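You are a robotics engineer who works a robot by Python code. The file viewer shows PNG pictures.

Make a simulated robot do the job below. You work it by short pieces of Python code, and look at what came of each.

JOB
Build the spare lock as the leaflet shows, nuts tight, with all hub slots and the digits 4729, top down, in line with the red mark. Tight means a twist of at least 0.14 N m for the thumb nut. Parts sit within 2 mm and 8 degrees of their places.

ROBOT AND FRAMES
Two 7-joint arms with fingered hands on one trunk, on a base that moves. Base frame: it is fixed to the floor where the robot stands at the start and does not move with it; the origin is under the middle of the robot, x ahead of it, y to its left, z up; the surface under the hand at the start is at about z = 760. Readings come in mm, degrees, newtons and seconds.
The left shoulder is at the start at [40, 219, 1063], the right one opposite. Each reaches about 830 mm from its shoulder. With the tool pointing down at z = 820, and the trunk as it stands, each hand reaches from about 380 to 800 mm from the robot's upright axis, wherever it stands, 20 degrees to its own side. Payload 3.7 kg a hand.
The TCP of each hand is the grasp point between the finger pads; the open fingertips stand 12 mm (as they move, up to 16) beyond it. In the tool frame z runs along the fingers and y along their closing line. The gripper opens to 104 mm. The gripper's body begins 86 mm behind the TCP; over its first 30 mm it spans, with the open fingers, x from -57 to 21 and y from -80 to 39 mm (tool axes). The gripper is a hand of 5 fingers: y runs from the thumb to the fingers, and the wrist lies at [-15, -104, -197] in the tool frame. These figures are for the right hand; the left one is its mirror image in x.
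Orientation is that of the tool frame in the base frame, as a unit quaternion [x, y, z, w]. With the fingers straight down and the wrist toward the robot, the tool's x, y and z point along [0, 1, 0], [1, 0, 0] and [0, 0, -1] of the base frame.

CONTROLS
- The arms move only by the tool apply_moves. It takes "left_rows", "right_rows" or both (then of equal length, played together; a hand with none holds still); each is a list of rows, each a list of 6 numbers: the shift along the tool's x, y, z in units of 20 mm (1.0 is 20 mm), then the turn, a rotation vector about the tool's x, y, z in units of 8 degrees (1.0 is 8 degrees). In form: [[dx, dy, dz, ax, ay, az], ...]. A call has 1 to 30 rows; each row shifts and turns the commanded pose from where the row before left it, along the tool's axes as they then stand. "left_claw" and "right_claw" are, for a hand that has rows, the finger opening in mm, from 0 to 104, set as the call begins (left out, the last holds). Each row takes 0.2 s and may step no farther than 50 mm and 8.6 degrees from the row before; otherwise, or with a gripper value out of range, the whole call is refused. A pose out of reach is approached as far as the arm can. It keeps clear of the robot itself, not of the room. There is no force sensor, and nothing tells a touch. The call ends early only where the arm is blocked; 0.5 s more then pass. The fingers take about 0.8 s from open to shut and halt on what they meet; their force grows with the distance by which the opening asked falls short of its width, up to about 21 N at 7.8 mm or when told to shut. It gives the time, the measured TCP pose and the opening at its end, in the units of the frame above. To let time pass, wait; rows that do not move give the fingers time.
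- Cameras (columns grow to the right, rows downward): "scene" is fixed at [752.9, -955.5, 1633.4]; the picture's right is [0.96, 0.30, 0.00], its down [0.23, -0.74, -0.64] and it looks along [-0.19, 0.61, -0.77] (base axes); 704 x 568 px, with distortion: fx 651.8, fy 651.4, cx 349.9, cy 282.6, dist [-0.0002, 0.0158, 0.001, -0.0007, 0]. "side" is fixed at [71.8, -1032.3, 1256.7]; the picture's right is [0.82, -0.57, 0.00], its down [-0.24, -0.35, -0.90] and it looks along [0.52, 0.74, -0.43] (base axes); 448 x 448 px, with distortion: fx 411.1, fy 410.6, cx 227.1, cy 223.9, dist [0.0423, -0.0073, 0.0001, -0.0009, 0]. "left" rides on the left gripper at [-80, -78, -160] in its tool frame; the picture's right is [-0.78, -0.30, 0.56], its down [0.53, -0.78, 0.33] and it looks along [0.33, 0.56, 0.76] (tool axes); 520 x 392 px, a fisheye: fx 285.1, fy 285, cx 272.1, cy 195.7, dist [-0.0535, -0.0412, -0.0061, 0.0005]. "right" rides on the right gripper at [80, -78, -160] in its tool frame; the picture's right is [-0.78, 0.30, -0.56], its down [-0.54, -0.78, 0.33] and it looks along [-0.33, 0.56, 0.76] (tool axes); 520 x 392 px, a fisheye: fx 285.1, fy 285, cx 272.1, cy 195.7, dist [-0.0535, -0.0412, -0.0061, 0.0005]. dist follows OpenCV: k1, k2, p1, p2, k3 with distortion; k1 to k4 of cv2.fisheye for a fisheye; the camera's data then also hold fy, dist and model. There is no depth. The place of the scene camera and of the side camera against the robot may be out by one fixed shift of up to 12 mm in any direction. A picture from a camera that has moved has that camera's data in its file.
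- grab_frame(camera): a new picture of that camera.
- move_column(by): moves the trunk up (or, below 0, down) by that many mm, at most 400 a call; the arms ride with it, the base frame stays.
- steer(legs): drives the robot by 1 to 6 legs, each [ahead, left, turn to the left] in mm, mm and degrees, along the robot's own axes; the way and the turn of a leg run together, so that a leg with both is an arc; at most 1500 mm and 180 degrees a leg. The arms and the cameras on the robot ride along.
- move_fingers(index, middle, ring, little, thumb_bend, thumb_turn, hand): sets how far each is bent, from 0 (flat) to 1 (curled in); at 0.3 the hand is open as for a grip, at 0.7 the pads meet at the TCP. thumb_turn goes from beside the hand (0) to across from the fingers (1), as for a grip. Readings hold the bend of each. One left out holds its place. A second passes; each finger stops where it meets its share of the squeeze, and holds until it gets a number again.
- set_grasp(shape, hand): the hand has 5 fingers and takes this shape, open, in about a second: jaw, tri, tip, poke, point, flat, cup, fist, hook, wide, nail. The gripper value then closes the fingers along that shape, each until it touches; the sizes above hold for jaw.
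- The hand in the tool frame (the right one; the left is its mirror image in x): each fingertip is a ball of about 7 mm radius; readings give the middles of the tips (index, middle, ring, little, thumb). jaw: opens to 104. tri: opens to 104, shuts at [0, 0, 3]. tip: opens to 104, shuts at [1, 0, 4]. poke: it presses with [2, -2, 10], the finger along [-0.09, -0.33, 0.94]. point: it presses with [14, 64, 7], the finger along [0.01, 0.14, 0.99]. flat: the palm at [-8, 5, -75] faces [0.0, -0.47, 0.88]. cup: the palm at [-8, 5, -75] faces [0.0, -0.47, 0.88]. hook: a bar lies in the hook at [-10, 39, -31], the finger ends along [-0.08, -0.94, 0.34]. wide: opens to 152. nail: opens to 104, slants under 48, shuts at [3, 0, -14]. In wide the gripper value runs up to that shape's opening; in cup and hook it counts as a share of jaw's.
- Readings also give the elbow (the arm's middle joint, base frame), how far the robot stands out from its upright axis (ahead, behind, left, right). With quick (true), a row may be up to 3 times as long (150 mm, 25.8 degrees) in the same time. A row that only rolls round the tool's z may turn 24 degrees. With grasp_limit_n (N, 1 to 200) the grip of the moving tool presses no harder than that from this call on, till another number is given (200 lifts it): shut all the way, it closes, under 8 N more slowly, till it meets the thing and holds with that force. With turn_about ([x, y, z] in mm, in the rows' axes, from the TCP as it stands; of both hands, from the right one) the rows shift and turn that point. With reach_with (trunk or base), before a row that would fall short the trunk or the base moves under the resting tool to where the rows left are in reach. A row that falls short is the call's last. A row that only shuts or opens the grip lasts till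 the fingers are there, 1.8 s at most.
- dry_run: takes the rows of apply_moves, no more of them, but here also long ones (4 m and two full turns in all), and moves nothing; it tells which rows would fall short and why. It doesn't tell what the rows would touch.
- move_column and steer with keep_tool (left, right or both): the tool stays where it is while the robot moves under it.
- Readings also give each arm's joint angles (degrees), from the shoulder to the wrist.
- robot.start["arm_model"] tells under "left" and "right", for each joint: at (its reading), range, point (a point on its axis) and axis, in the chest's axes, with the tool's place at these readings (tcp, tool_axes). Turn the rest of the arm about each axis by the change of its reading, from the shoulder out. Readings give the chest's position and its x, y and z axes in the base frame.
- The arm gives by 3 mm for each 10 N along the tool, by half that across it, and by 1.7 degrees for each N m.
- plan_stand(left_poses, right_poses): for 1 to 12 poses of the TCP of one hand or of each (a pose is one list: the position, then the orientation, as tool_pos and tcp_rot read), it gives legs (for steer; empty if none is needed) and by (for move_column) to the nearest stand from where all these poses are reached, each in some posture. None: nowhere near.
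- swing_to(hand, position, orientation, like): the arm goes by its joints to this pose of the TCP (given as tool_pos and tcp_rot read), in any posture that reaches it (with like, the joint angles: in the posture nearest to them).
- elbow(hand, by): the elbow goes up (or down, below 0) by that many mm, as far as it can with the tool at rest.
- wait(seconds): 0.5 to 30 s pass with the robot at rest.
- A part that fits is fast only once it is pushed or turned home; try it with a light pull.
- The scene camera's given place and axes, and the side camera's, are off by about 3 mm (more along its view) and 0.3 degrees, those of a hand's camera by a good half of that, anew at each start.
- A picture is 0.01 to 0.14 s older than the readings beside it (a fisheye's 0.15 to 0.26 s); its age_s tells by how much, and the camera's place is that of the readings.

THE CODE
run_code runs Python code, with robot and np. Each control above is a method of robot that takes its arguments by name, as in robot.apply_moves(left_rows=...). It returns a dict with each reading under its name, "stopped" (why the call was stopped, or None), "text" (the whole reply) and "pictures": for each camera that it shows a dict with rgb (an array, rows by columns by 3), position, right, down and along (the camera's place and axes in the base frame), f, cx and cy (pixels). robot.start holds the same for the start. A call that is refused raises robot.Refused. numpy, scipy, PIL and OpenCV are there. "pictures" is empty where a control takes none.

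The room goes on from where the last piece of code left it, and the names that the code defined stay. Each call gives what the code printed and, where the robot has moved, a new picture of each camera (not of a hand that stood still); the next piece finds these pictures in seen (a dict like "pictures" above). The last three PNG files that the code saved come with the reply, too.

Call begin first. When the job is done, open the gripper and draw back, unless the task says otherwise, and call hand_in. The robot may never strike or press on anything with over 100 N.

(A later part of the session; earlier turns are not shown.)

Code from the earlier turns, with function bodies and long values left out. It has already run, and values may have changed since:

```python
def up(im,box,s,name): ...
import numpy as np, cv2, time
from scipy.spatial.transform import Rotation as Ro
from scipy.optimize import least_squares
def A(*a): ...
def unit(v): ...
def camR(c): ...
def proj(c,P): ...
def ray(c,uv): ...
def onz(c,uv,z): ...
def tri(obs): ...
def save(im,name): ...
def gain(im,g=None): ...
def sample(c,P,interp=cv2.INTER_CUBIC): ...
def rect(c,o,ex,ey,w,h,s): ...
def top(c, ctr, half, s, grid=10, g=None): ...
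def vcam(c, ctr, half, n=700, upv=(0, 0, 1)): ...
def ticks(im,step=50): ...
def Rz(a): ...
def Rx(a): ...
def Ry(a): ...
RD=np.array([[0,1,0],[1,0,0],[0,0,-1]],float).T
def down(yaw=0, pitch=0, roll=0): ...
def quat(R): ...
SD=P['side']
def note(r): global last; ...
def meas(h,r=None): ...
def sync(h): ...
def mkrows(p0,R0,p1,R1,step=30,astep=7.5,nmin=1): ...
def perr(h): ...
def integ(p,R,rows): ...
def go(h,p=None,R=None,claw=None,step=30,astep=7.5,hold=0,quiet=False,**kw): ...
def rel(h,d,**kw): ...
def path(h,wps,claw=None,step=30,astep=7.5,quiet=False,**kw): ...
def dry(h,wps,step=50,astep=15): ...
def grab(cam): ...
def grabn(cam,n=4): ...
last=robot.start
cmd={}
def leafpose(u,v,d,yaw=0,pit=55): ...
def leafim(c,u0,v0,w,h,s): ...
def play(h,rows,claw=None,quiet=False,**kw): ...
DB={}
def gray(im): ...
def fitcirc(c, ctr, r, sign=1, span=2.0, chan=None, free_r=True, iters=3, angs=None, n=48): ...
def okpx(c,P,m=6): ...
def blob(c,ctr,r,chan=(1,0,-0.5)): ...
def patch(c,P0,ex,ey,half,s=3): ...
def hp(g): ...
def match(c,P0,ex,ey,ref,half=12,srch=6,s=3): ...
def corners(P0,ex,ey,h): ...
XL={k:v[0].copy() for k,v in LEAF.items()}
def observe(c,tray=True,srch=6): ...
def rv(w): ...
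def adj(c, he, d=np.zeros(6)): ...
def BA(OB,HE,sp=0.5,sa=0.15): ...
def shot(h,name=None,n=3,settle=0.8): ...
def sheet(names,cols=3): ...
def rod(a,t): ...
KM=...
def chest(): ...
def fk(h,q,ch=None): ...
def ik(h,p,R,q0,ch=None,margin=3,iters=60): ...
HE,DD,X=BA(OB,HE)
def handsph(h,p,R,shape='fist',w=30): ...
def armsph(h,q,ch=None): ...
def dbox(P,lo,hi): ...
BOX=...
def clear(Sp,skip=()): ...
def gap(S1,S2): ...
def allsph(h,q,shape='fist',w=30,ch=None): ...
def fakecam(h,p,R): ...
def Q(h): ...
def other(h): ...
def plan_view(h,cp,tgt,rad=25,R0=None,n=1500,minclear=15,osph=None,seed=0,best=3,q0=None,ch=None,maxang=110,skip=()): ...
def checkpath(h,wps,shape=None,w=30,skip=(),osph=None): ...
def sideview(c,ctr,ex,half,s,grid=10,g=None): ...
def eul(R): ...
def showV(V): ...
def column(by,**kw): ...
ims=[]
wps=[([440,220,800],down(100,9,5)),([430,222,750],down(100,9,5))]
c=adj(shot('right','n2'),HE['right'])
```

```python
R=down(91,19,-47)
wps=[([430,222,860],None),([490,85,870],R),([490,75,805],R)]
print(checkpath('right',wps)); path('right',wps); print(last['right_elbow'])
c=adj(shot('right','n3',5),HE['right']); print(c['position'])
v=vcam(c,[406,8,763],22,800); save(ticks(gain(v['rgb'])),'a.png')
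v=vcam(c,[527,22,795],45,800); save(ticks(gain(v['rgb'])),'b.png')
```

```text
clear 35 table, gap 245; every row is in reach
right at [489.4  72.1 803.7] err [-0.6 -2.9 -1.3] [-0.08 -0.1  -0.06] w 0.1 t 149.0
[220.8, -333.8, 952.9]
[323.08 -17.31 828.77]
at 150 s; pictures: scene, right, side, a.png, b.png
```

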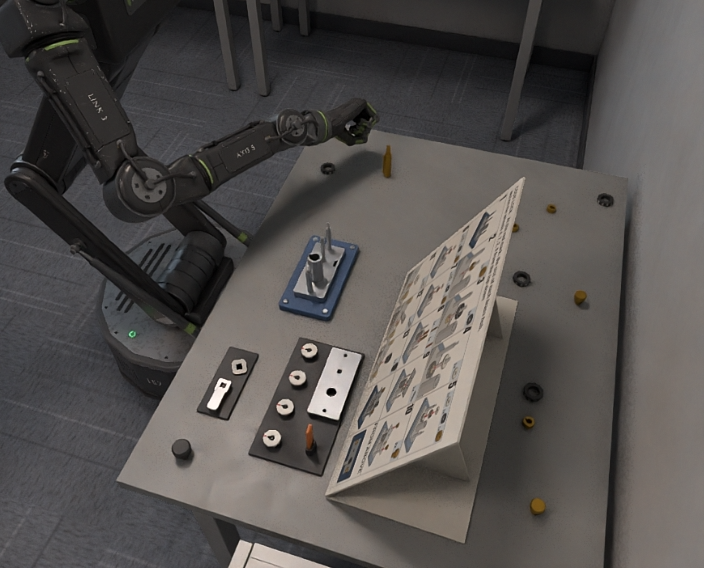

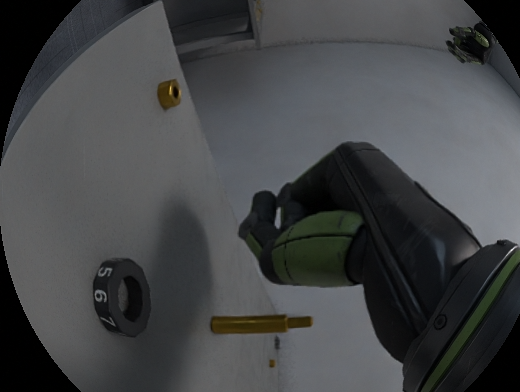

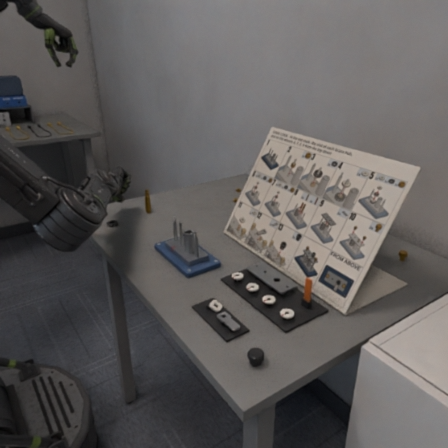

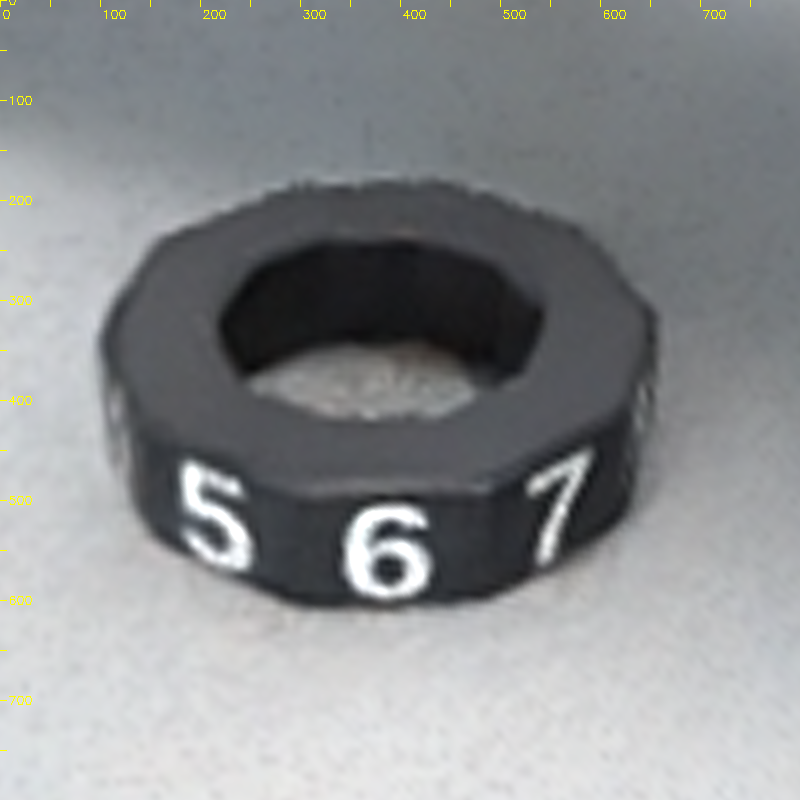

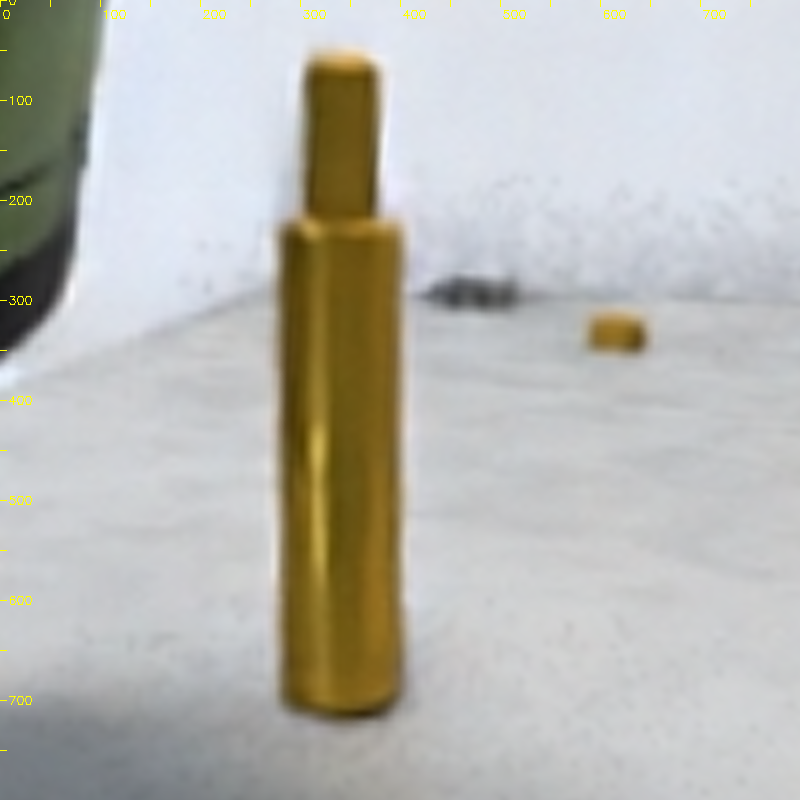

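```python
c3=adj(DB['n3'],HE['right']); c1=adj(DB['n1'],HE['right']); c0=adj(DB['n0'],HE['right'])
v=vcam(c3,[406,8,763],22,800)
print('ring top',tri([(v,A(380,328)),(c1,proj(c1,A(405.5,8.4,767))),(c0,proj(c0,A(406.2,8.7,767)))]))
wps=[([470,60,900],None)]
path('right',wps)
for cp,tg in (([390,-240,850],[484,-245,815]),([420,-170,860],[484,-245,815]),([470,-245,930],[484,-245,815])):
    V=plan_view('right',cp,tg,30,n=5000,maxang=130); print(cp); showV(V)
```

```text
ring top (array([405.71,   8.6 , 767.84]), [array([7.7, 1.1]), array([ 0.6, -0.1]), array([-0.4, -0.3])])
right at [468.2  57.2 898.9] err [-1.8 -2.8 -1.1] [-0.26  0.08 -0.23] w 0.1 t 151.1
[390, -240, 850]
[ 581.55 -209.03  870.82] [ 76.12   7.04 -67.07] [ 28.  50. -52. 100. -15. -13.   0.] [126. 266.] cl 16 lock gap 318
[ 581.3  -206.11  868.45] [ 76.75   4.22 -67.52] [ 30.  51. -56. 100. -14. -15.  -2.] [127. 264.] cl 15 lock gap 318
[ 581.65 -212.02  873.93] [ 75.39   7.88 -67.72] [ 26.  50. -50. 100. -18. -13.   2.] [123. 262.] cl 18 lock gap 318
[420, -170, 860]
[ 590.02 -265.8   860.56] [ 36.82   8.   -60.11] [ 28.  38. -49. 100. -22. -56.  12.] [128. 308.] cl 16 lock gap 318
[ 587.66 -269.87  858.91] [ 35.57   4.03 -61.32] [ 31.  38. -52.  99. -20. -60.   9.] [128. 293.] cl 15 lock gap 318
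[ 578.84 -283.08  868.1 ] [ 31.09   3.69 -64.42] [ 30.  37. -52. 100. -24. -66.  10.] [121. 266.] cl 19 lock gap 318
[470, -245, 930]
[ 610.94 -224.75  796.55] [ 75.37 -10.22 -20.64] [  77.   37. -104.   65.  103.  -35.  -64.] [ 79. 205.] cl 18 leaf gap 318
[ 600.67 -206.5   790.26] [ 79.4   -6.81 -16.16] [  75.   36. -102.   62.  114.  -38.  -74.] [ 86. 235.] cl 26 leaf gap 318
[ 599.55 -220.85  786.06] [ 76.68 -10.2  -15.78] [  75.   36. -103.   62.  108.  -39.  -67.] [ 96. 220.] cl 18 leaf gap 318
at 151 s; pictures: scene, right, side
```

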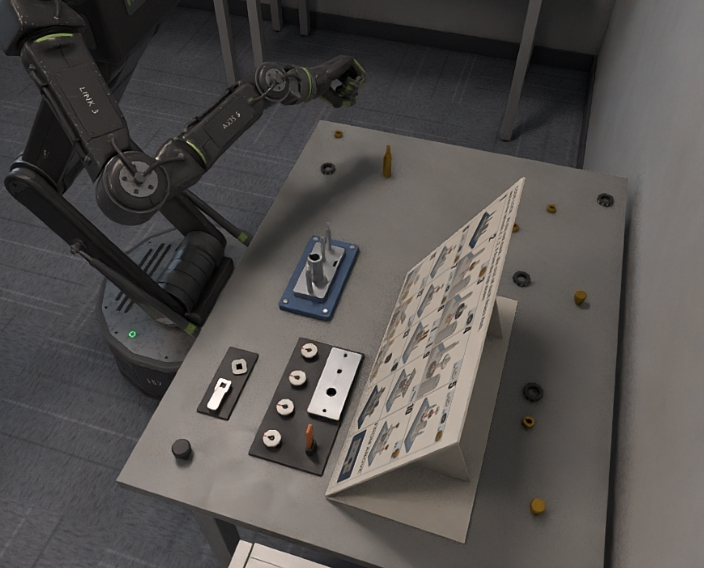

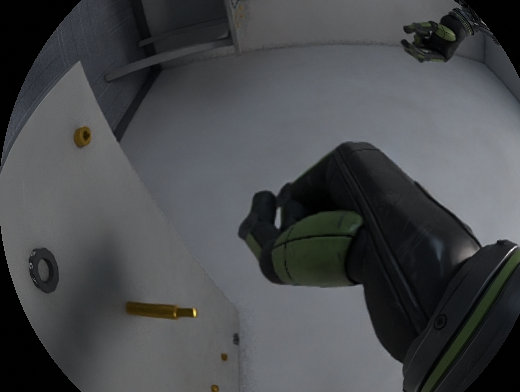

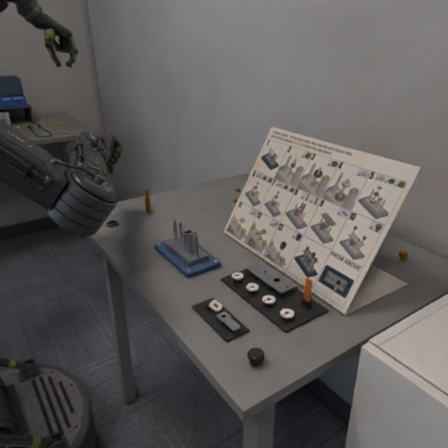

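```python
def visit(h,p,R,name,lift=0,n=4,minc=15):
    wps=[(A(p)+A(0,0,lift),R),(p,R)] if lift else [(p,R)]
    t=checkpath(h,wps); print(t)
    if 'every row' not in t or float(t.split()[1])<minc: raise RuntimeError('path')
    path(h,wps); return shot(h,name,n)
visit('right',[575,-209,885],down(76,10,-67),'k0',40)
c=adj(DB['k0'],HE['right']); print(c['position'])
v=vcam(c,[484,-262,815],70,1100); save(ticks(gain(v['rgb'])),'a.png')
visit('right',[585,-266,880],down(37,8,-60),'k1',20)
c=adj(DB['k1'],HE['right']); print(c['position'])
v=vcam(c,[484,-255,815],55,1100); save(ticks(gain(v['rgb'])),'b.png')
```

```text
clear 28 lock, gap 318; every row is in reach
right at [ 574.5 -211.2  884. ] err [-0.5 -2.2 -1. ] [-0.22  0.1   0.12] w 0.1 t 153.8
[ 385.86 -238.8   863.18]
clear 32 lock, gap 318; every row is in reach
right at [ 583.1 -268.5  880.8] err [-1.9 -2.5  0.8] [ 0.01  0.29 -0.13] w 0.1 t 156.4
[ 417.37 -175.4   883.01]
at 157 s; pictures: scene, right, side, a.png, b.png
```

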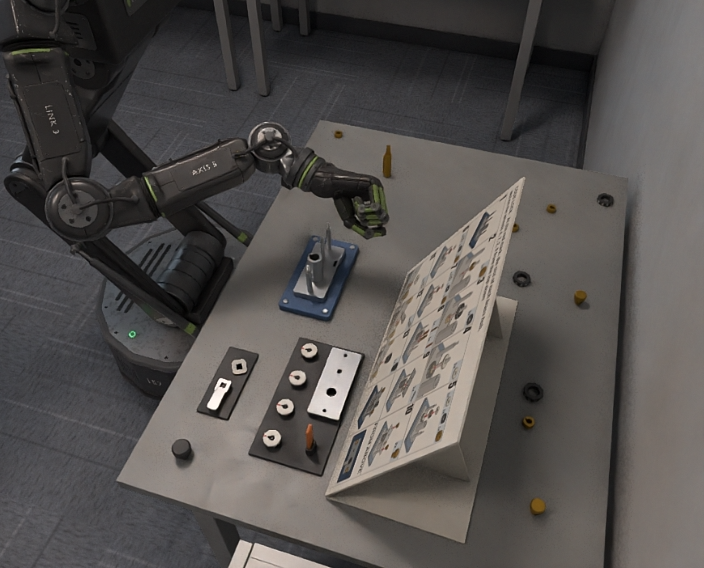

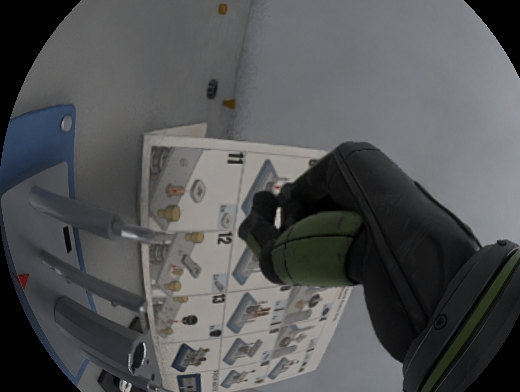

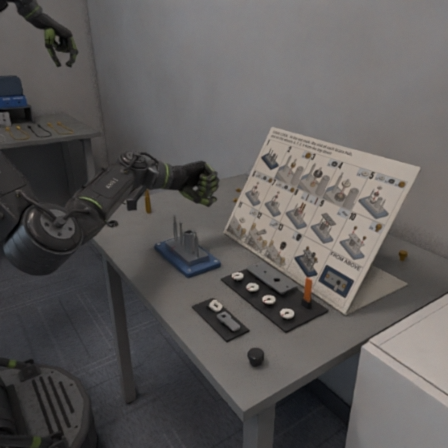

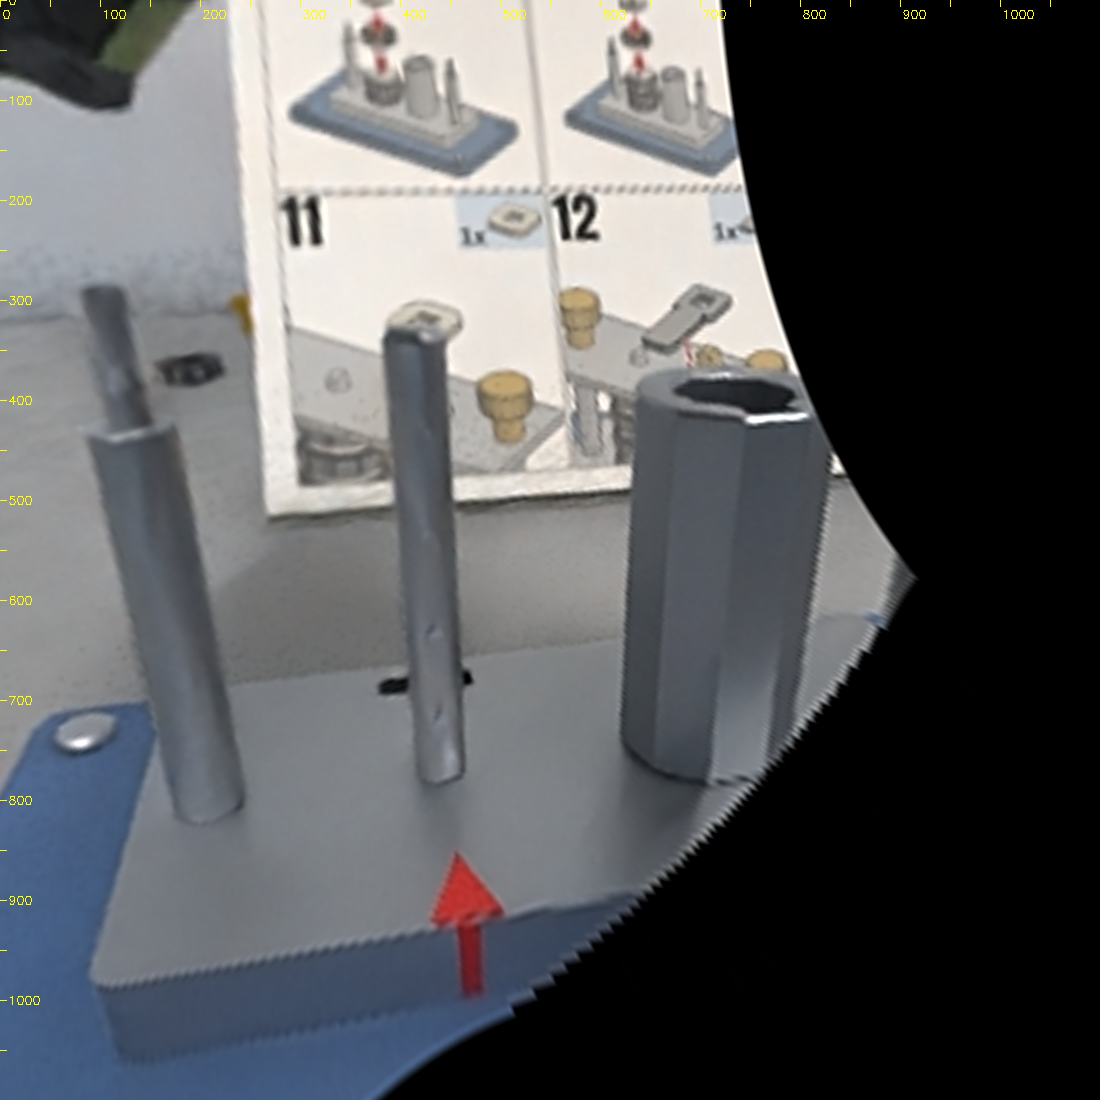

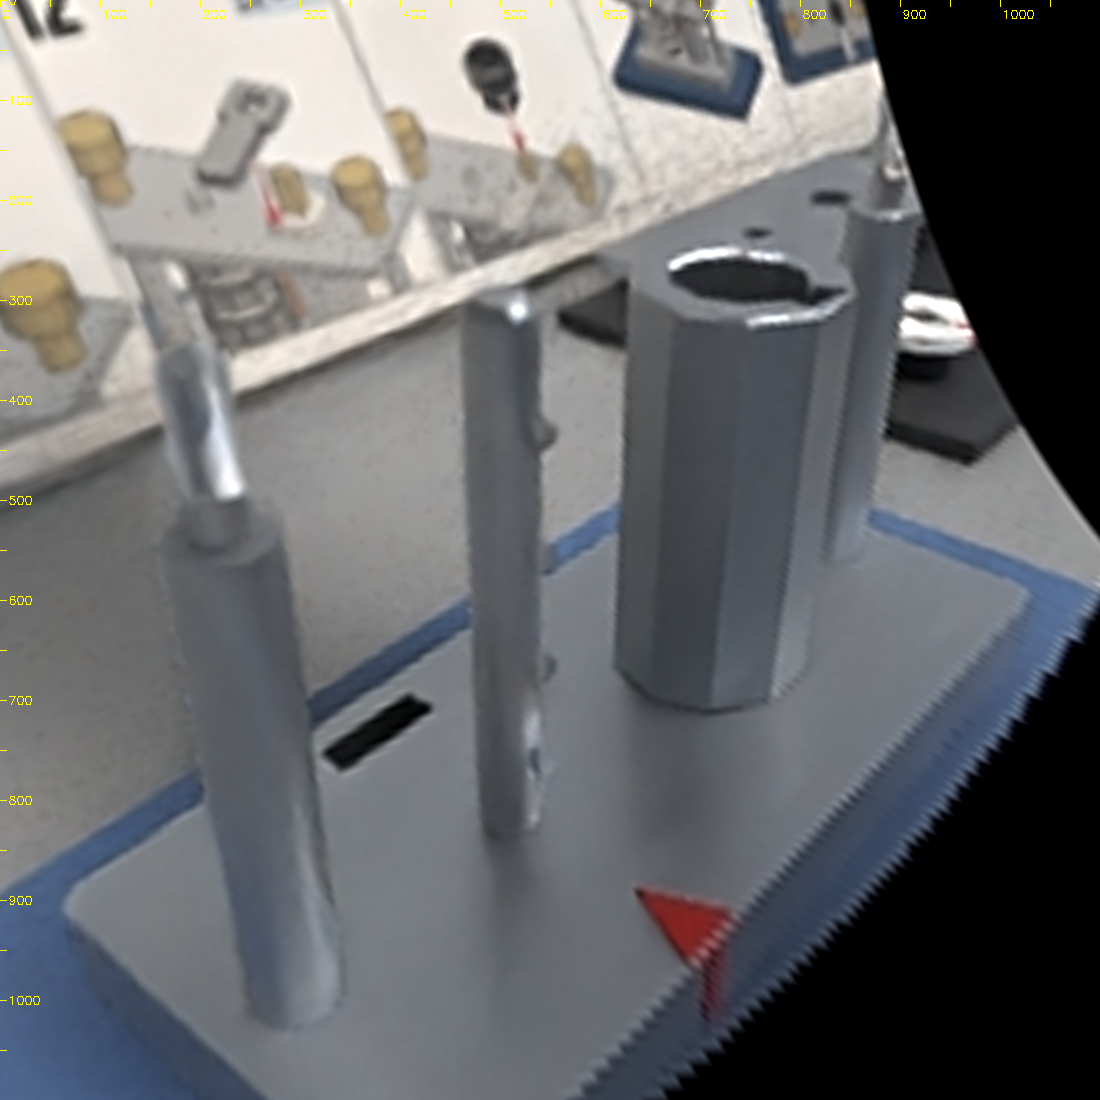

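```python
for k,v in X.items(): XL[k]=v
GOOD=set(X)
def loc(c,tray=False,srch=9,quiet=False):
    o=[(k,u) for k,u in observe(c,tray,srch) if k in GOOD]; he=HE[c['hand']]
    if len(o)<3:
        if not quiet: print('loc: only',len(o))
        return adj(c,he)
    Xs=A([XL[k] for k,_ in o]); U=A([u for _,u in o])
    def f(d):
        e=((proj(adj(c,he,d),Xs)-U)/0.25).ravel()
        return np.concatenate([np.sign(e)*np.sqrt(4*np.log1p(e*e/4)),d/A([.5]*3+[.15]*3)])
    s=least_squares(f,np.zeros(6)); 
    if not quiet: print('loc n',len(o),'rv',sum(k[:2]=='rv' for k,_ in o),'rms %.2f'%(np.sqrt(np.mean(s.fun[:-6]**2))*.25),'d',s.x)
    out=adj(c,he,s.x); out['d']=s.x; return out
K0=loc(DB['k0']); K1=loc(DB['k1'])
v0=vcam(adj(DB['k0'],HE['right']),[484,-262,815],70,1100); v1=vcam(adj(DB['k1'],HE['right']),[484,-255,815],55,1100)
def back(v,c,uv): return proj(c,v['position']+ray(v,A(uv))*100)
a0=adj(DB['k0'],HE['right']); a1=adj(DB['k1'],HE['right'])
for nm,u0,u1 in (('post top',(415,332),(502,296)),('post foot',(440,773),(512,822)),('L shoulder',(132,432),(222,535)),('L top',(104,291),(190,362)),('L foot',(208,808),(293,1000)),('arrow tip',(457,851),(636,888)),('barrel top',(735,394),(740,283)),('lug4',(425,440),(552,432)),('lug2',(435,632),(552,665))):
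    print(nm,*tri([(K0,back(v0,a0,u0)),(K1,back(v1,a1,u1))]))
save(np.hstack([sideview(K0,[483.5,-244,815],[0,-1,0],45,8,5),sideview(K1,[483.5,-244,815],[0.7,-0.714,0],45,8,5)]),'a.png')
CB={n:adj(DB[n],HE[DB[n]['hand']],DD[n]) for n in DD}
save(np.vstack([top(CB[n],[484,-267,782],70,8,grid=10)[280:840] for n in ('base0','cr0')]),'b.png')
```

```text
loc n 34 rv 0 rms 0.22 d [ 1.03 -0.63  1.   -0.15 -0.11  0.08]
loc n 21 rv 0 rms 0.11 d [ 0.08  0.44  0.84 -0.24 -0.17  0.06]
post top [ 483.25 -247.5   844.6 ] [array([0.2, 0.1]), array([-0.2, -0.1])]
post foot [ 483.01 -247.01  784.85] [array([-0.2, -0.2]), array([0.2, 0.1])]
L shoulder [ 483.33 -217.41  835.58] [array([0.3, 0.3]), array([-0.4, -0.2])]
L top [ 483.36 -217.33  849.51] [array([-0.7, -0.6]), array([0.9, 0.5])]
L foot [ 483.74 -216.87  784.35] [array([0., 0.]), array([-0., -0.])]
arrow tip [ 466.4  -247.11  786.43] [array([-0.3, -0.5]), array([0.3, 0.2])]
barrel top [ 483.27 -285.37  835.11] [array([-0.7, -0.4]), array([0.6, 0.3])]
lug4 [ 477.66 -247.33  834.08] [array([-0.2, -0.2]), array([0.2, 0.1])]
lug2 [ 477.28 -246.88  810.02] [array([-1. , -1.1]), array([1.1, 0.6])]
at 157 s; pictures: a.png, b.png
```

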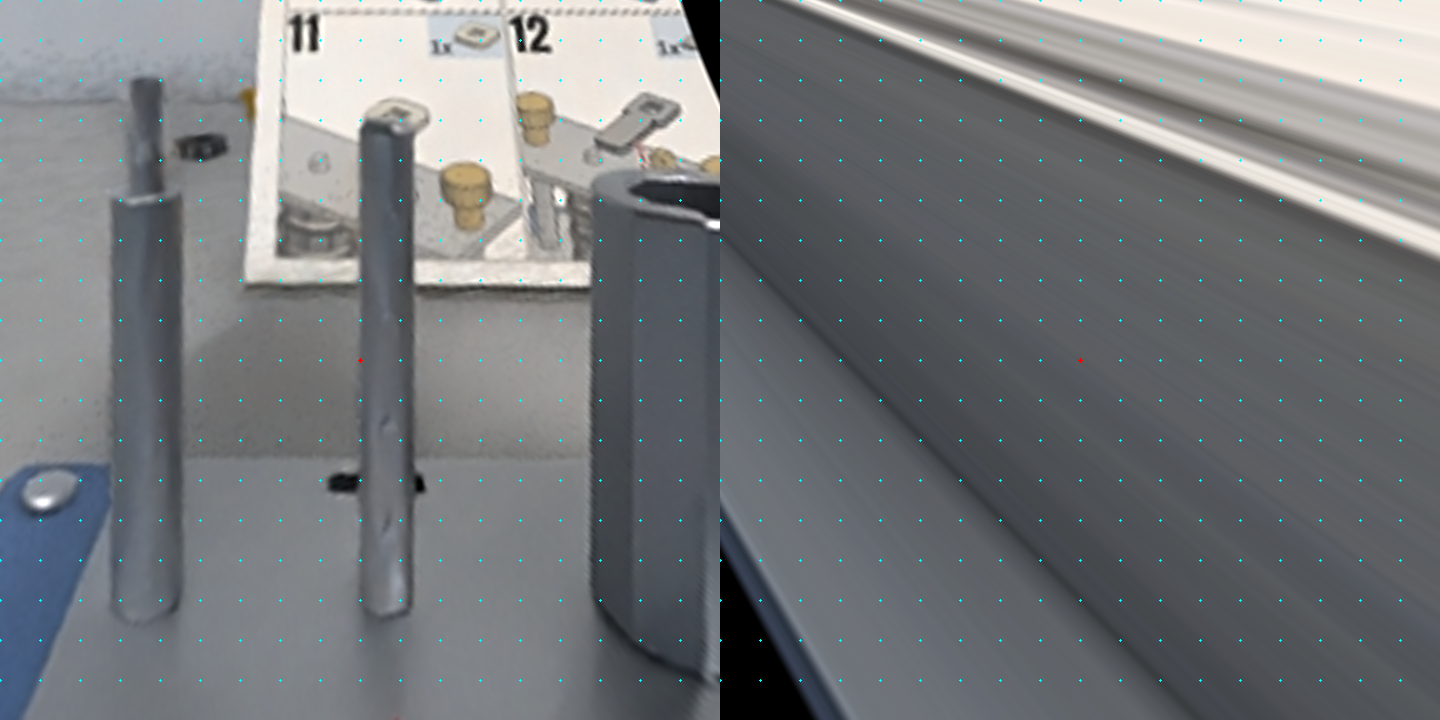

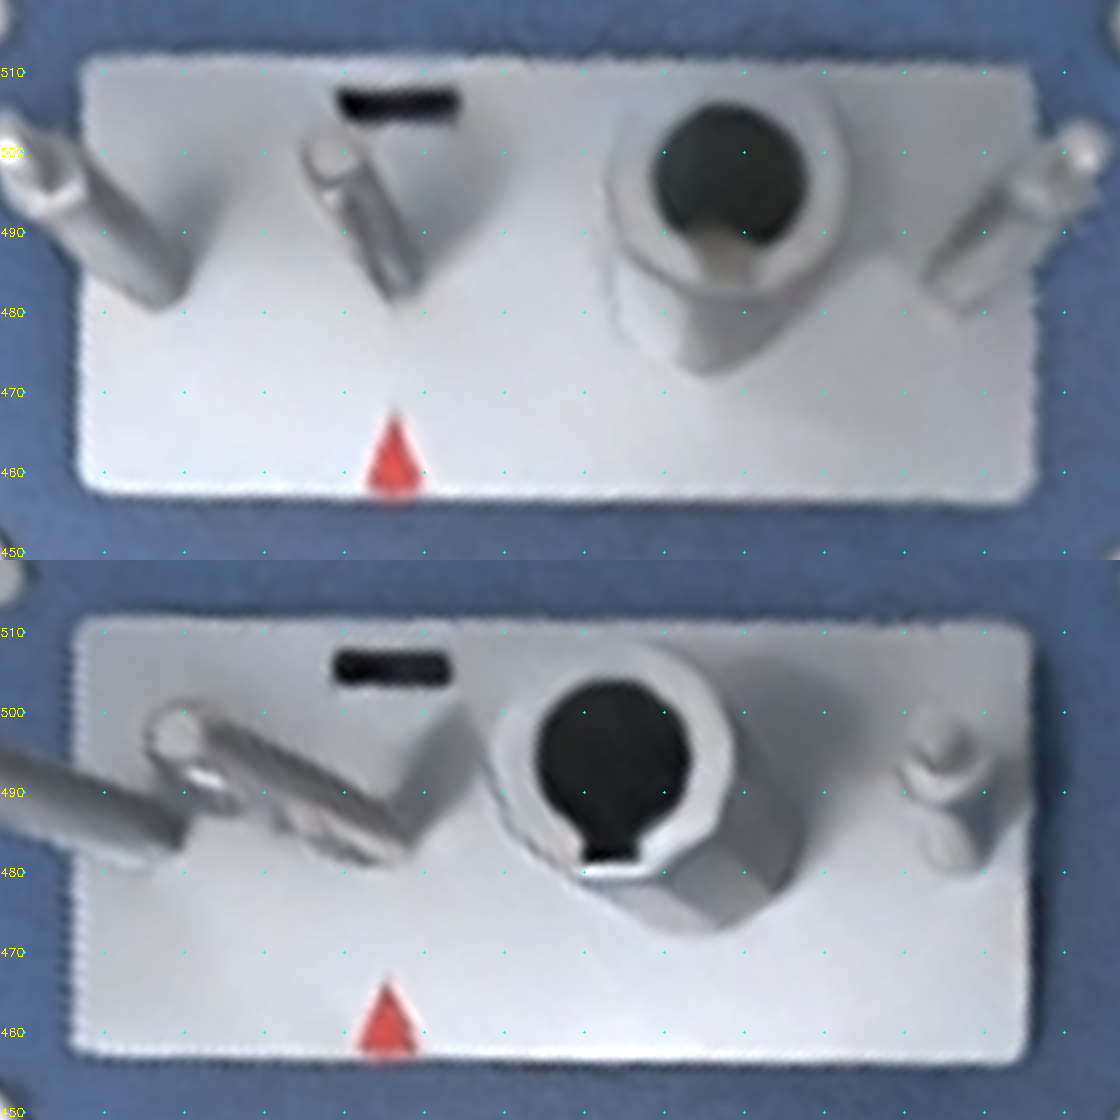

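```python
go('right',[520,-300,980],down(20,0,-20))
go('right',[430,-380,1000],down(0,0,0))
a=cv2.resize(gain(DB['cr7']['rgb'])[0:260,260:520],None,fx=3,fy=3,interpolation=cv2.INTER_CUBIC)
b=cv2.resize(gain(DB['cr3']['rgb'])[0:260,260:520],None,fx=3,fy=3,interpolation=cv2.INTER_CUBIC)
save(np.hstack([ticks(a),ticks(b)]),'a.png')
for nm,p in (('ringD',[870,-389,772]),('nut2',[897,-569,785])):
  for h,yaw in (('left',-90),('right',90),('right',0),('right',-90)):
    r=robot.plan_stand(**{h+'_poses':[p+quat(down(yaw))]}); print(nm,h,yaw,r['text'][:200].replace('\n',' | '))
```

```text
right at [ 520.2 -301.8  979.9] err [ 0.2 -1.8 -0.1] [-0.06  0.22  0.06] w 0.1 t 159.6
right at [ 429.6 -381.2 1001.8] err [-0.4 -1.2  1.8] [-0.24  0.08  0.16] w 0.1 t 161.1
ringD left -90 legs: [[300.0, -300.0, 0.0], [0.0, 0.0, -30.0]] | by: -100.0
ringD right 90 legs: [[375.0, -225.0, 0.0]] | by: -100.0
ringD right 0 legs: [[300.0, -225.0, 0.0]] | by: 0.0
ringD right -90 legs: [[375.0, -225.0, 0.0], [0.0, 0.0, 15.0]] | by: 0.0
nut2 left -90 legs: [[225.0, -375.0, 0.0], [0.0, 0.0, -60.0]] | by: -100.0
nut2 right 90 legs: [[375.0, -300.0, 0.0], [0.0, 0.0, 15.0]] | by: 0.0
nut2 right 0 legs: [[300.0, -225.0, 0.0]] | by: -100.0
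nut2 right -90 legs: [[375.0, -225.0, 0.0]] | by: -100.0
at 161 s; pictures: scene, right, side, a.png
```

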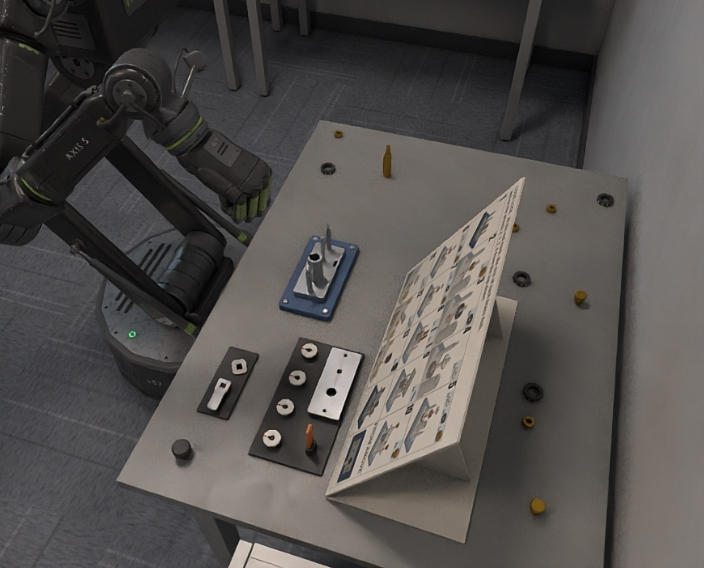

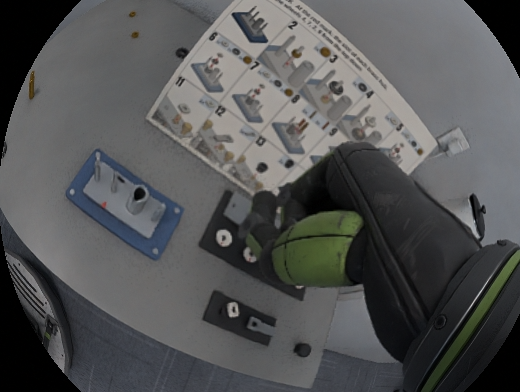

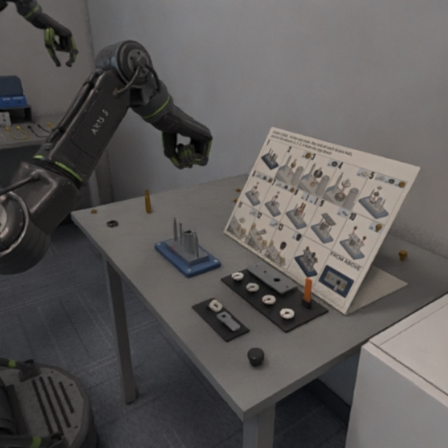

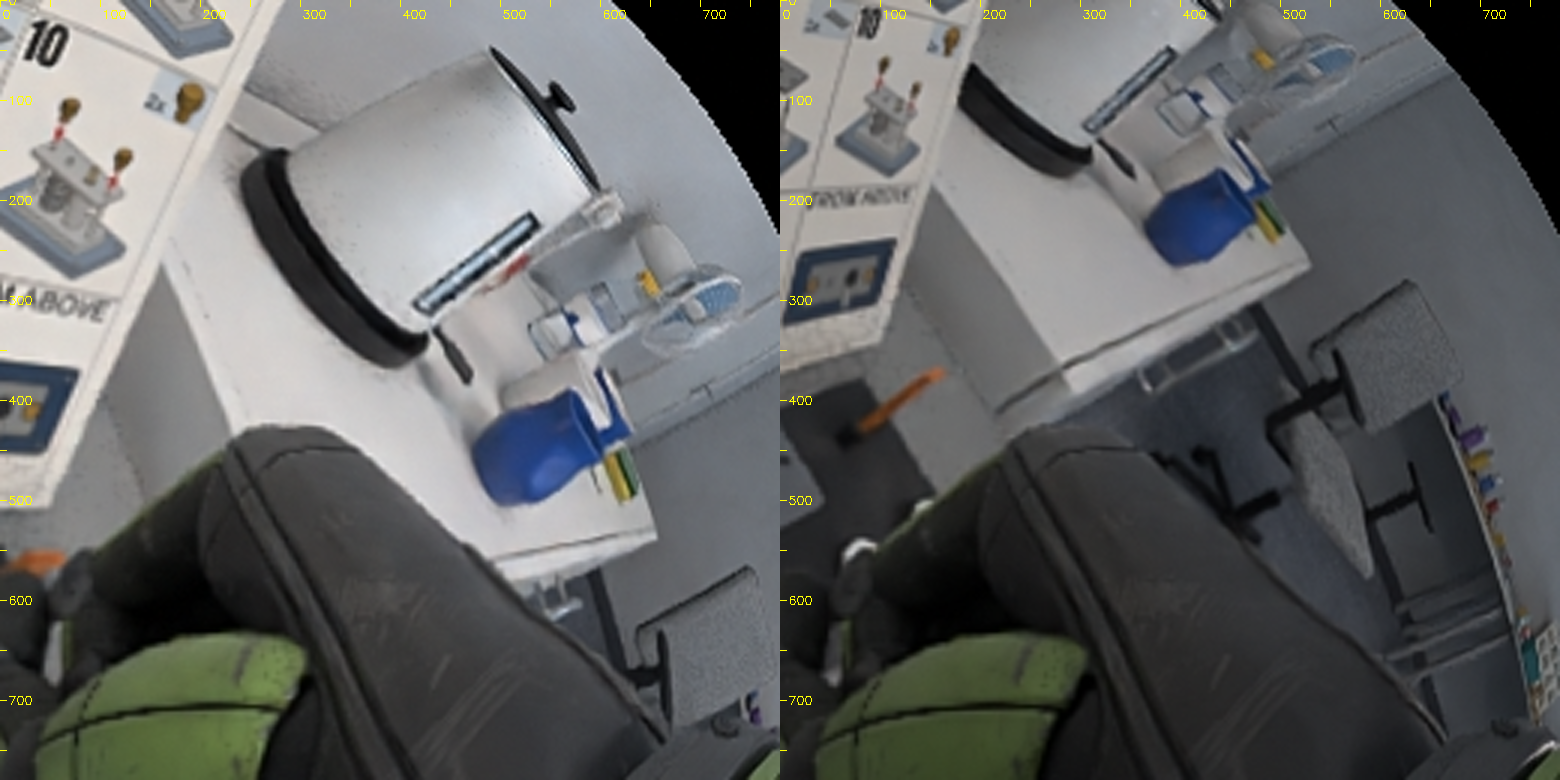

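```python
Sn=grab('scene'); 
def ony(c,uv,y):
    r=ray(c,A(uv)); return c['position']+r*(y-c['position'][1])/r[1]
for y in (100,120,140,160): print(y,ony(Sn,(188,330),-y),ony(Sn,(245,238),y))
im=gain(rect(Sn,[-450,-110,1350],[1,0,0],[0,0,-1],1000,1350,0.8),1.8).copy()
for x in range(-400,551,100): cv2.line(im,(int((x+450)*.8),0),(int((x+450)*.8),1080),(0,255,255),1); cv2.putText(im,str(x),(int((x+450)*.8),12),0,.4,(255,255,0))
for z in range(0,1351,100): cv2.line(im,(0,int((1350-z)*.8)),(800,int((1350-z)*.8)),(0,255,255),1); cv2.putText(im,str(z),(0,int((1350-z)*.8)),0,.4,(255,255,0))
save(im,'a.png')
c7=CB['cr7']; c3_=CB['cr3']; c6=CB['cr6']
print('cab corner',tri([(c3_,A(260+(1070-780)/3,393/3)),(SD,A(356,349))]))
print('urn knob',tri([(c7,A(260+563/3,97/3)),(DB['cl6'],A(250,43))]))
print('urn gauge low',tri([(c7,A(260+420/3,310/3)),(c3_,A(260+(1090-780)/3,130/3))]))
print('urn base',onz(c7,A(260+243/3,175/3),795),onz(c7,A(260+385/3,365/3),795),onz(c7,A(260+290/3,290/3),795))
print('leg NL foot',onz(SD,A(127,404),0),'leg NR',ony(SD,(255,440),-690),ony(SD,(275,440),-690))
print(last['stands out'])
```

```text
100 [  26.66 -100.    185.42] [135.01 100.   380.73]
120 [  43.64 -120.    219.28] [123.3  120.   356.99]
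140 [  60.62 -140.    253.13] [111.59 140.   333.26]
160 [  77.59 -160.    286.98] [ 99.88 160.   309.52]
cab corner (array([ 536.45, -729.31,  794.37]), [array([-0.2,  1.3]), array([ 1.2, -0.9])])
urn knob (array([ 824.87, -990.01, 1050.01]), [array([ 1. , -2.5]), array([2.1, 0.9])])
urn gauge low (array([ 702.39, -897.71,  858.44]), [array([ 0.2, -0.2]), array([-0.1,  0.2])])
urn base [ 852.59 -878.98  795.  ] [ 702.63 -952.61  795.  ] [ 745.99 -860.11  795.  ]
leg NL foot [399.26  84.58   0.  ] leg NR [ 363.96 -690.    667.91] [ 407.54 -690.    635.3 ]
[504.0, 327.0, 593.0, 554.0]
at 161 s; pictures: a.png
```

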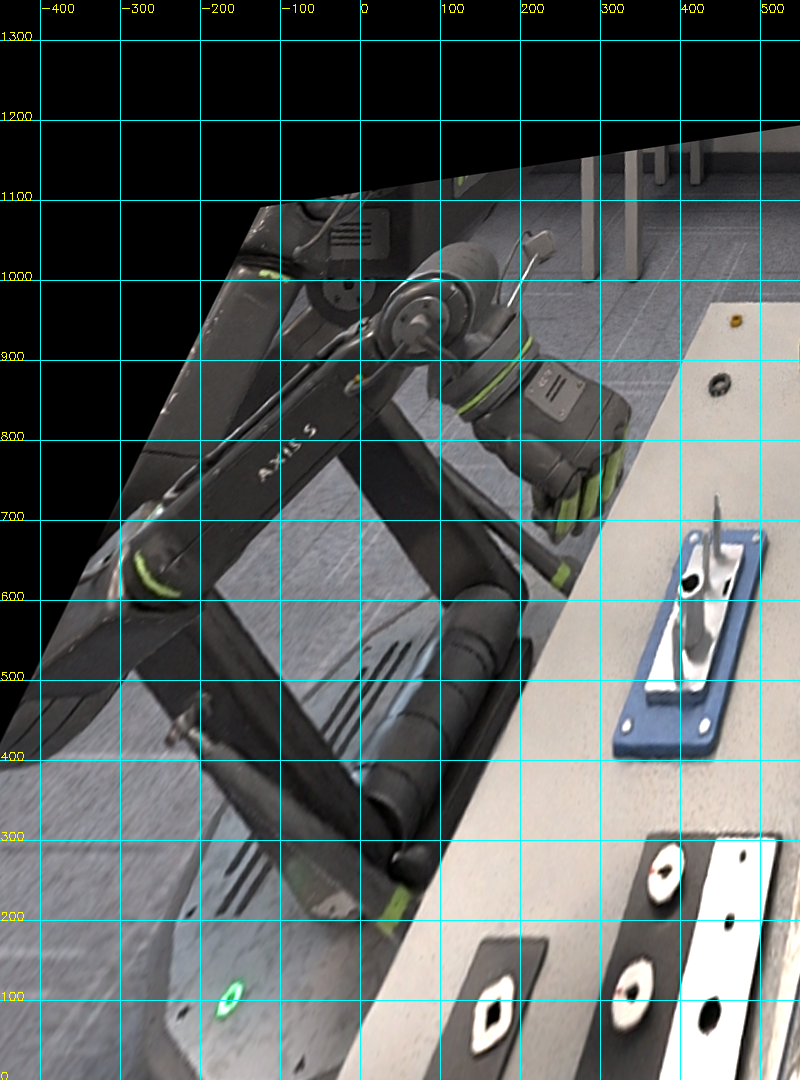

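```python
BOX['kettle']=([690,-1120,790],[960,-860,1070]); BOX['strut']=([690,-642,760],[790,-212,885])
def chof(x,y,hd,z): return A(x,y,z),Rz(hd)
def geo_best(h,p,R,ch,shape='nail',w=40,skip=('table',)):
    S_=ch[0]+ch[1]@KM[h]['pt'][1]; W=p+R@A(-15 if h=='right' else 15,-104.5,-197.3)
    L1=np.linalg.norm(KM[h]['pt'][3]-KM[h]['pt'][1]); L2=np.linalg.norm(KM[h]['pt'][5]-KM[h]['pt'][3]); D=np.linalg.norm(W-S_)
    if D>L1+L2-8: return None
    u=(W-S_)/D; a=(L1*L1-L2*L2+D*D)/(2*D); r=np.sqrt(L1*L1-a*a); e1=unit(A(0,0,1)-u*u[2]); e2=np.cross(u,e1); out=[]
    hs=handsph(h,p,R,shape,w); ch_=clear(hs,skip)
    for sw in range(-120,121,15):
        E=S_+u*a+r*(np.cos(np.radians(sw))*e1+np.sin(np.radians(sw))*e2)
        s=A([list(W+(E-W)*t)+[48+14*t] for t in np.linspace(.1,1,10)])
        bend=np.degrees(np.arccos(unit(W-E)@unit(p+R@A(-15 if h=='right' else 15,-71.35,-153.3)-W)))
        if bend>110: continue
        out.append((min(clear(s,skip),ch_),sw,E,bend))
    return max(out,key=lambda o:o[0][0]) if out else None
for nm,p in (('ringD',[872,-392,762]),('hubD',[871,-445,762]),('nut2',[897,-569,780])):
  for st in ((375,-270,0),(420,-270,0),(400,-270,20),(400,-270,-30),(400,-270,45)):
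    s=''
    for h,yaws in (('right',(-120,-100,-80,80,100,120)),('left',(-120,-100,-80,80,100,120))):
      for yaw in yaws:
        o=geo_best(h,A(p),down(yaw),chof(*st,1230))
        if o and o[0][0]>5: s+=' %s%d:%.0f(%s,sw%d)'%(h[0],yaw,*o[0],o[1])
    print(nm,st,s)
for nm,p in (('ringD',[872,-392,762]),('hubD',[871,-445,762]),('nut2',[897,-569,780])):
  for st in ((680,200,-90),(680,120,-90),(680,60,-90),(640,120,-70)):
    s=''
    for h,yaws in (('right',(-140,-120,-100,-80)),('left',(-140,-120,-100,-80))):
      for yaw in yaws:
        o=geo_best(h,A(p),down(yaw),chof(*st,1100))
        if o and o[0][0]>5: s+=' %s%d:%.0f(%s,sw%d)'%(h[0],yaw,*o[0],o[1])
    print(nm,st,s)
```

```text
ringD (375, -270, 0)  r100:8(leaf,sw0) r120:6(leaf,sw0)
ringD (420, -270, 0)  r80:9(leaf,sw-15) r100:23(strut,sw-15) r120:16(wall,sw-45)
ringD (400, -270, 20)  r-100:6(wall,sw-15) r80:9(leaf,sw-45) r100:23(strut,sw-45) r120:16(wall,sw-60)
ringD (400, -270, -30)  l-120:16(wall,sw-120) l-100:23(strut,sw-105) l-80:7(leaf,sw-120)
ringD (400, -270, 45)  r-100:6(wall,sw-45) r-80:15(strut,sw30) r80:9(leaf,sw-75) r100:23(strut,sw-75) r120:16(wall,sw-75)
hubD (375, -270, 0)  r100:7(leaf,sw0) r120:6(leaf,sw0)
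hubD (420, -270, 0)  r-100:7(wall,sw15) r80:9(leaf,sw-15) r100:23(strut,sw-30) r120:17(wall,sw-45)
hubD (400, -270, 20)  r-100:7(wall,sw-15) r80:9(leaf,sw-60) r100:23(strut,sw-60) r120:17(wall,sw-60)
hubD (400, -270, -30)  l-120:17(wall,sw-90) l-100:23(strut,sw-75) l-80:7(leaf,sw-75)
hubD (400, -270, 45)  r-100:7(wall,sw-45) r-80:14(strut,sw0) r80:9(leaf,sw-90) r100:23(strut,sw-75) r120:17(wall,sw-90)
nut2 (375, -270, 0) 
nut2 (420, -270, 0)  r-80:11(wall,sw-15) r80:25(leaf,sw-30) r100:23(wall,sw-45)
nut2 (400, -270, 20)  r-80:11(wall,sw-45) r80:25(leaf,sw-60) r100:23(wall,sw-75)
nut2 (400, -270, -30)  l-100:23(wall,sw-60) l-80:22(leaf,sw-60)
nut2 (400, -270, 45)  r-80:11(wall,sw-75) r80:25(leaf,sw-90) r100:23(wall,sw-90)
ringD (680, 200, -90)  l-120:16(wall,sw0) l-100:23(strut,sw0) l-80:7(leaf,sw-15)
ringD (680, 120, -90)  r-100:6(wall,sw-120) l-120:16(wall,sw15) l-100:23(strut,sw0) l-80:7(leaf,sw-15)
ringD (680, 60, -90)  r-100:6(wall,sw-120) l-120:16(wall,sw15) l-100:23(strut,sw0) l-80:7(leaf,sw0)
ringD (640, 120, -70)  r-100:6(wall,sw-120) l-120:16(wall,sw0) l-100:23(strut,sw0) l-80:7(leaf,sw-15)
hubD (680, 200, -90)  l-120:17(wall,sw0) l-100:23(strut,sw0) l-80:7(leaf,sw-15)
hubD (680, 120, -90)  l-120:17(wall,sw0) l-100:23(strut,sw0) l-80:7(leaf,sw-15)
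hubD (680, 60, -90)  l-120:17(wall,sw15) l-100:23(strut,sw0) l-80:7(leaf,sw-15)
hubD (640, 120, -70)  l-120:17(wall,sw0) l-100:23(strut,sw0) l-80:7(leaf,sw-15)
nut2 (680, 200, -90) 
nut2 (680, 120, -90)  l-100:23(wall,sw0) l-80:22(leaf,sw0)
nut2 (680, 60, -90)  l-100:23(wall,sw0) l-80:22(leaf,sw0)
nut2 (640, 120, -70)
at 161 s; pictures: none, as the robot has not moved
```

```python
note(robot.set_grasp(shape='tri',hand='right')); go('right',claw=30,hold=3)
Rg=down(84); pg=A(392.6,121.3,772)-Rg@A(0,1.5,0)
wps=[([430,-100,950],down(50)),(pg+A(0,0,60),Rg)]
print(checkpath('right',wps)); path('right',wps)
qg=ik('right',pg,Rg,Q('right')); os_=np.vstack([allsph('right',qg,'tri',30),allsph('right',Q('right'),'tri',30)])
note(robot.set_grasp(shape='fist',hand='left'))
for cp in ([300,190,800],[440,240,800],[350,240,800],[280,130,800]):
    V=plan_view('left',cp,[392,121,775],25,n=4000,osph=os_,maxang=150); print(cp); showV(V)
```

```text
right at [ 429.4 -380.5 1001. ] err [-0.6 -0.5  1. ] [-0.24  0.24  0.16] w 30.7 t 164.2
clear 54 hubA, gap 275; every row is in reach
right at [390.5 117.2 832.4] err [-1.94 -2.61  0.4 ] [-0.11  0.01 -0.19] w 30.6 t 169.2
[300, 190, 800]
[461.68 203.24 691.52] [ -1.45  32.42 -21.  ] [  -7.   29.  -22.   87. -157.   -3. -160.] [422.  94.] cl 17 table gap 48
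[453.51 200.01 679.92] [  5.86  28.44 -28.4 ] [  -8.   28.  -21.   86. -156.   -2. -154.] [431.  98.] cl 17 table gap 53
[448.91 200.55 674.31] [  9.1   26.18 -30.78] [  -9.   26.  -20.   85. -156.   -1. -153.] [438.  98.] cl 19 table gap 57
[440, 240, 800]
[266.5  155.83 770.05] [-124.76  -72.92 -174.66] [  49.   45. -101.   68.  -36.   79. -137.] [438. 124.] cl 16 table gap 57
[272.31 142.34 779.4 ] [-165.78  -71.75  136.04] [  50.   48.  -99.   77.  -40.   74. -116.] [442. 165.] cl 16 table gap 48
[261.41 161.88 790.66] [-149.36  -69.02  161.09] [  51.   46. -101.   70.  -36.   84. -128.] [449. 115.] cl 27 table gap 60
[350, 240, 800]
[260.32  86.5  719.5 ] [ -34.83  -62.75 -108.74] [  28.   51.  -88.   86.  -24.   36. -162.] [442.  80.] cl 21 table gap 64
[269.53  81.3  719.86] [ -29.66  -69.26 -110.04] [  23.   52.  -82.   90.  -34.   30. -147.] [454. 115.] cl 21 table gap 65
[267.86  81.23 721.72] [ -31.06  -71.94 -112.31] [  25.   52.  -84.   91.  -34.   29. -143.] [460. 121.] cl 24 table gap 65
[280, 130, 800]
at 171 s; pictures: scene, right, left, side
```

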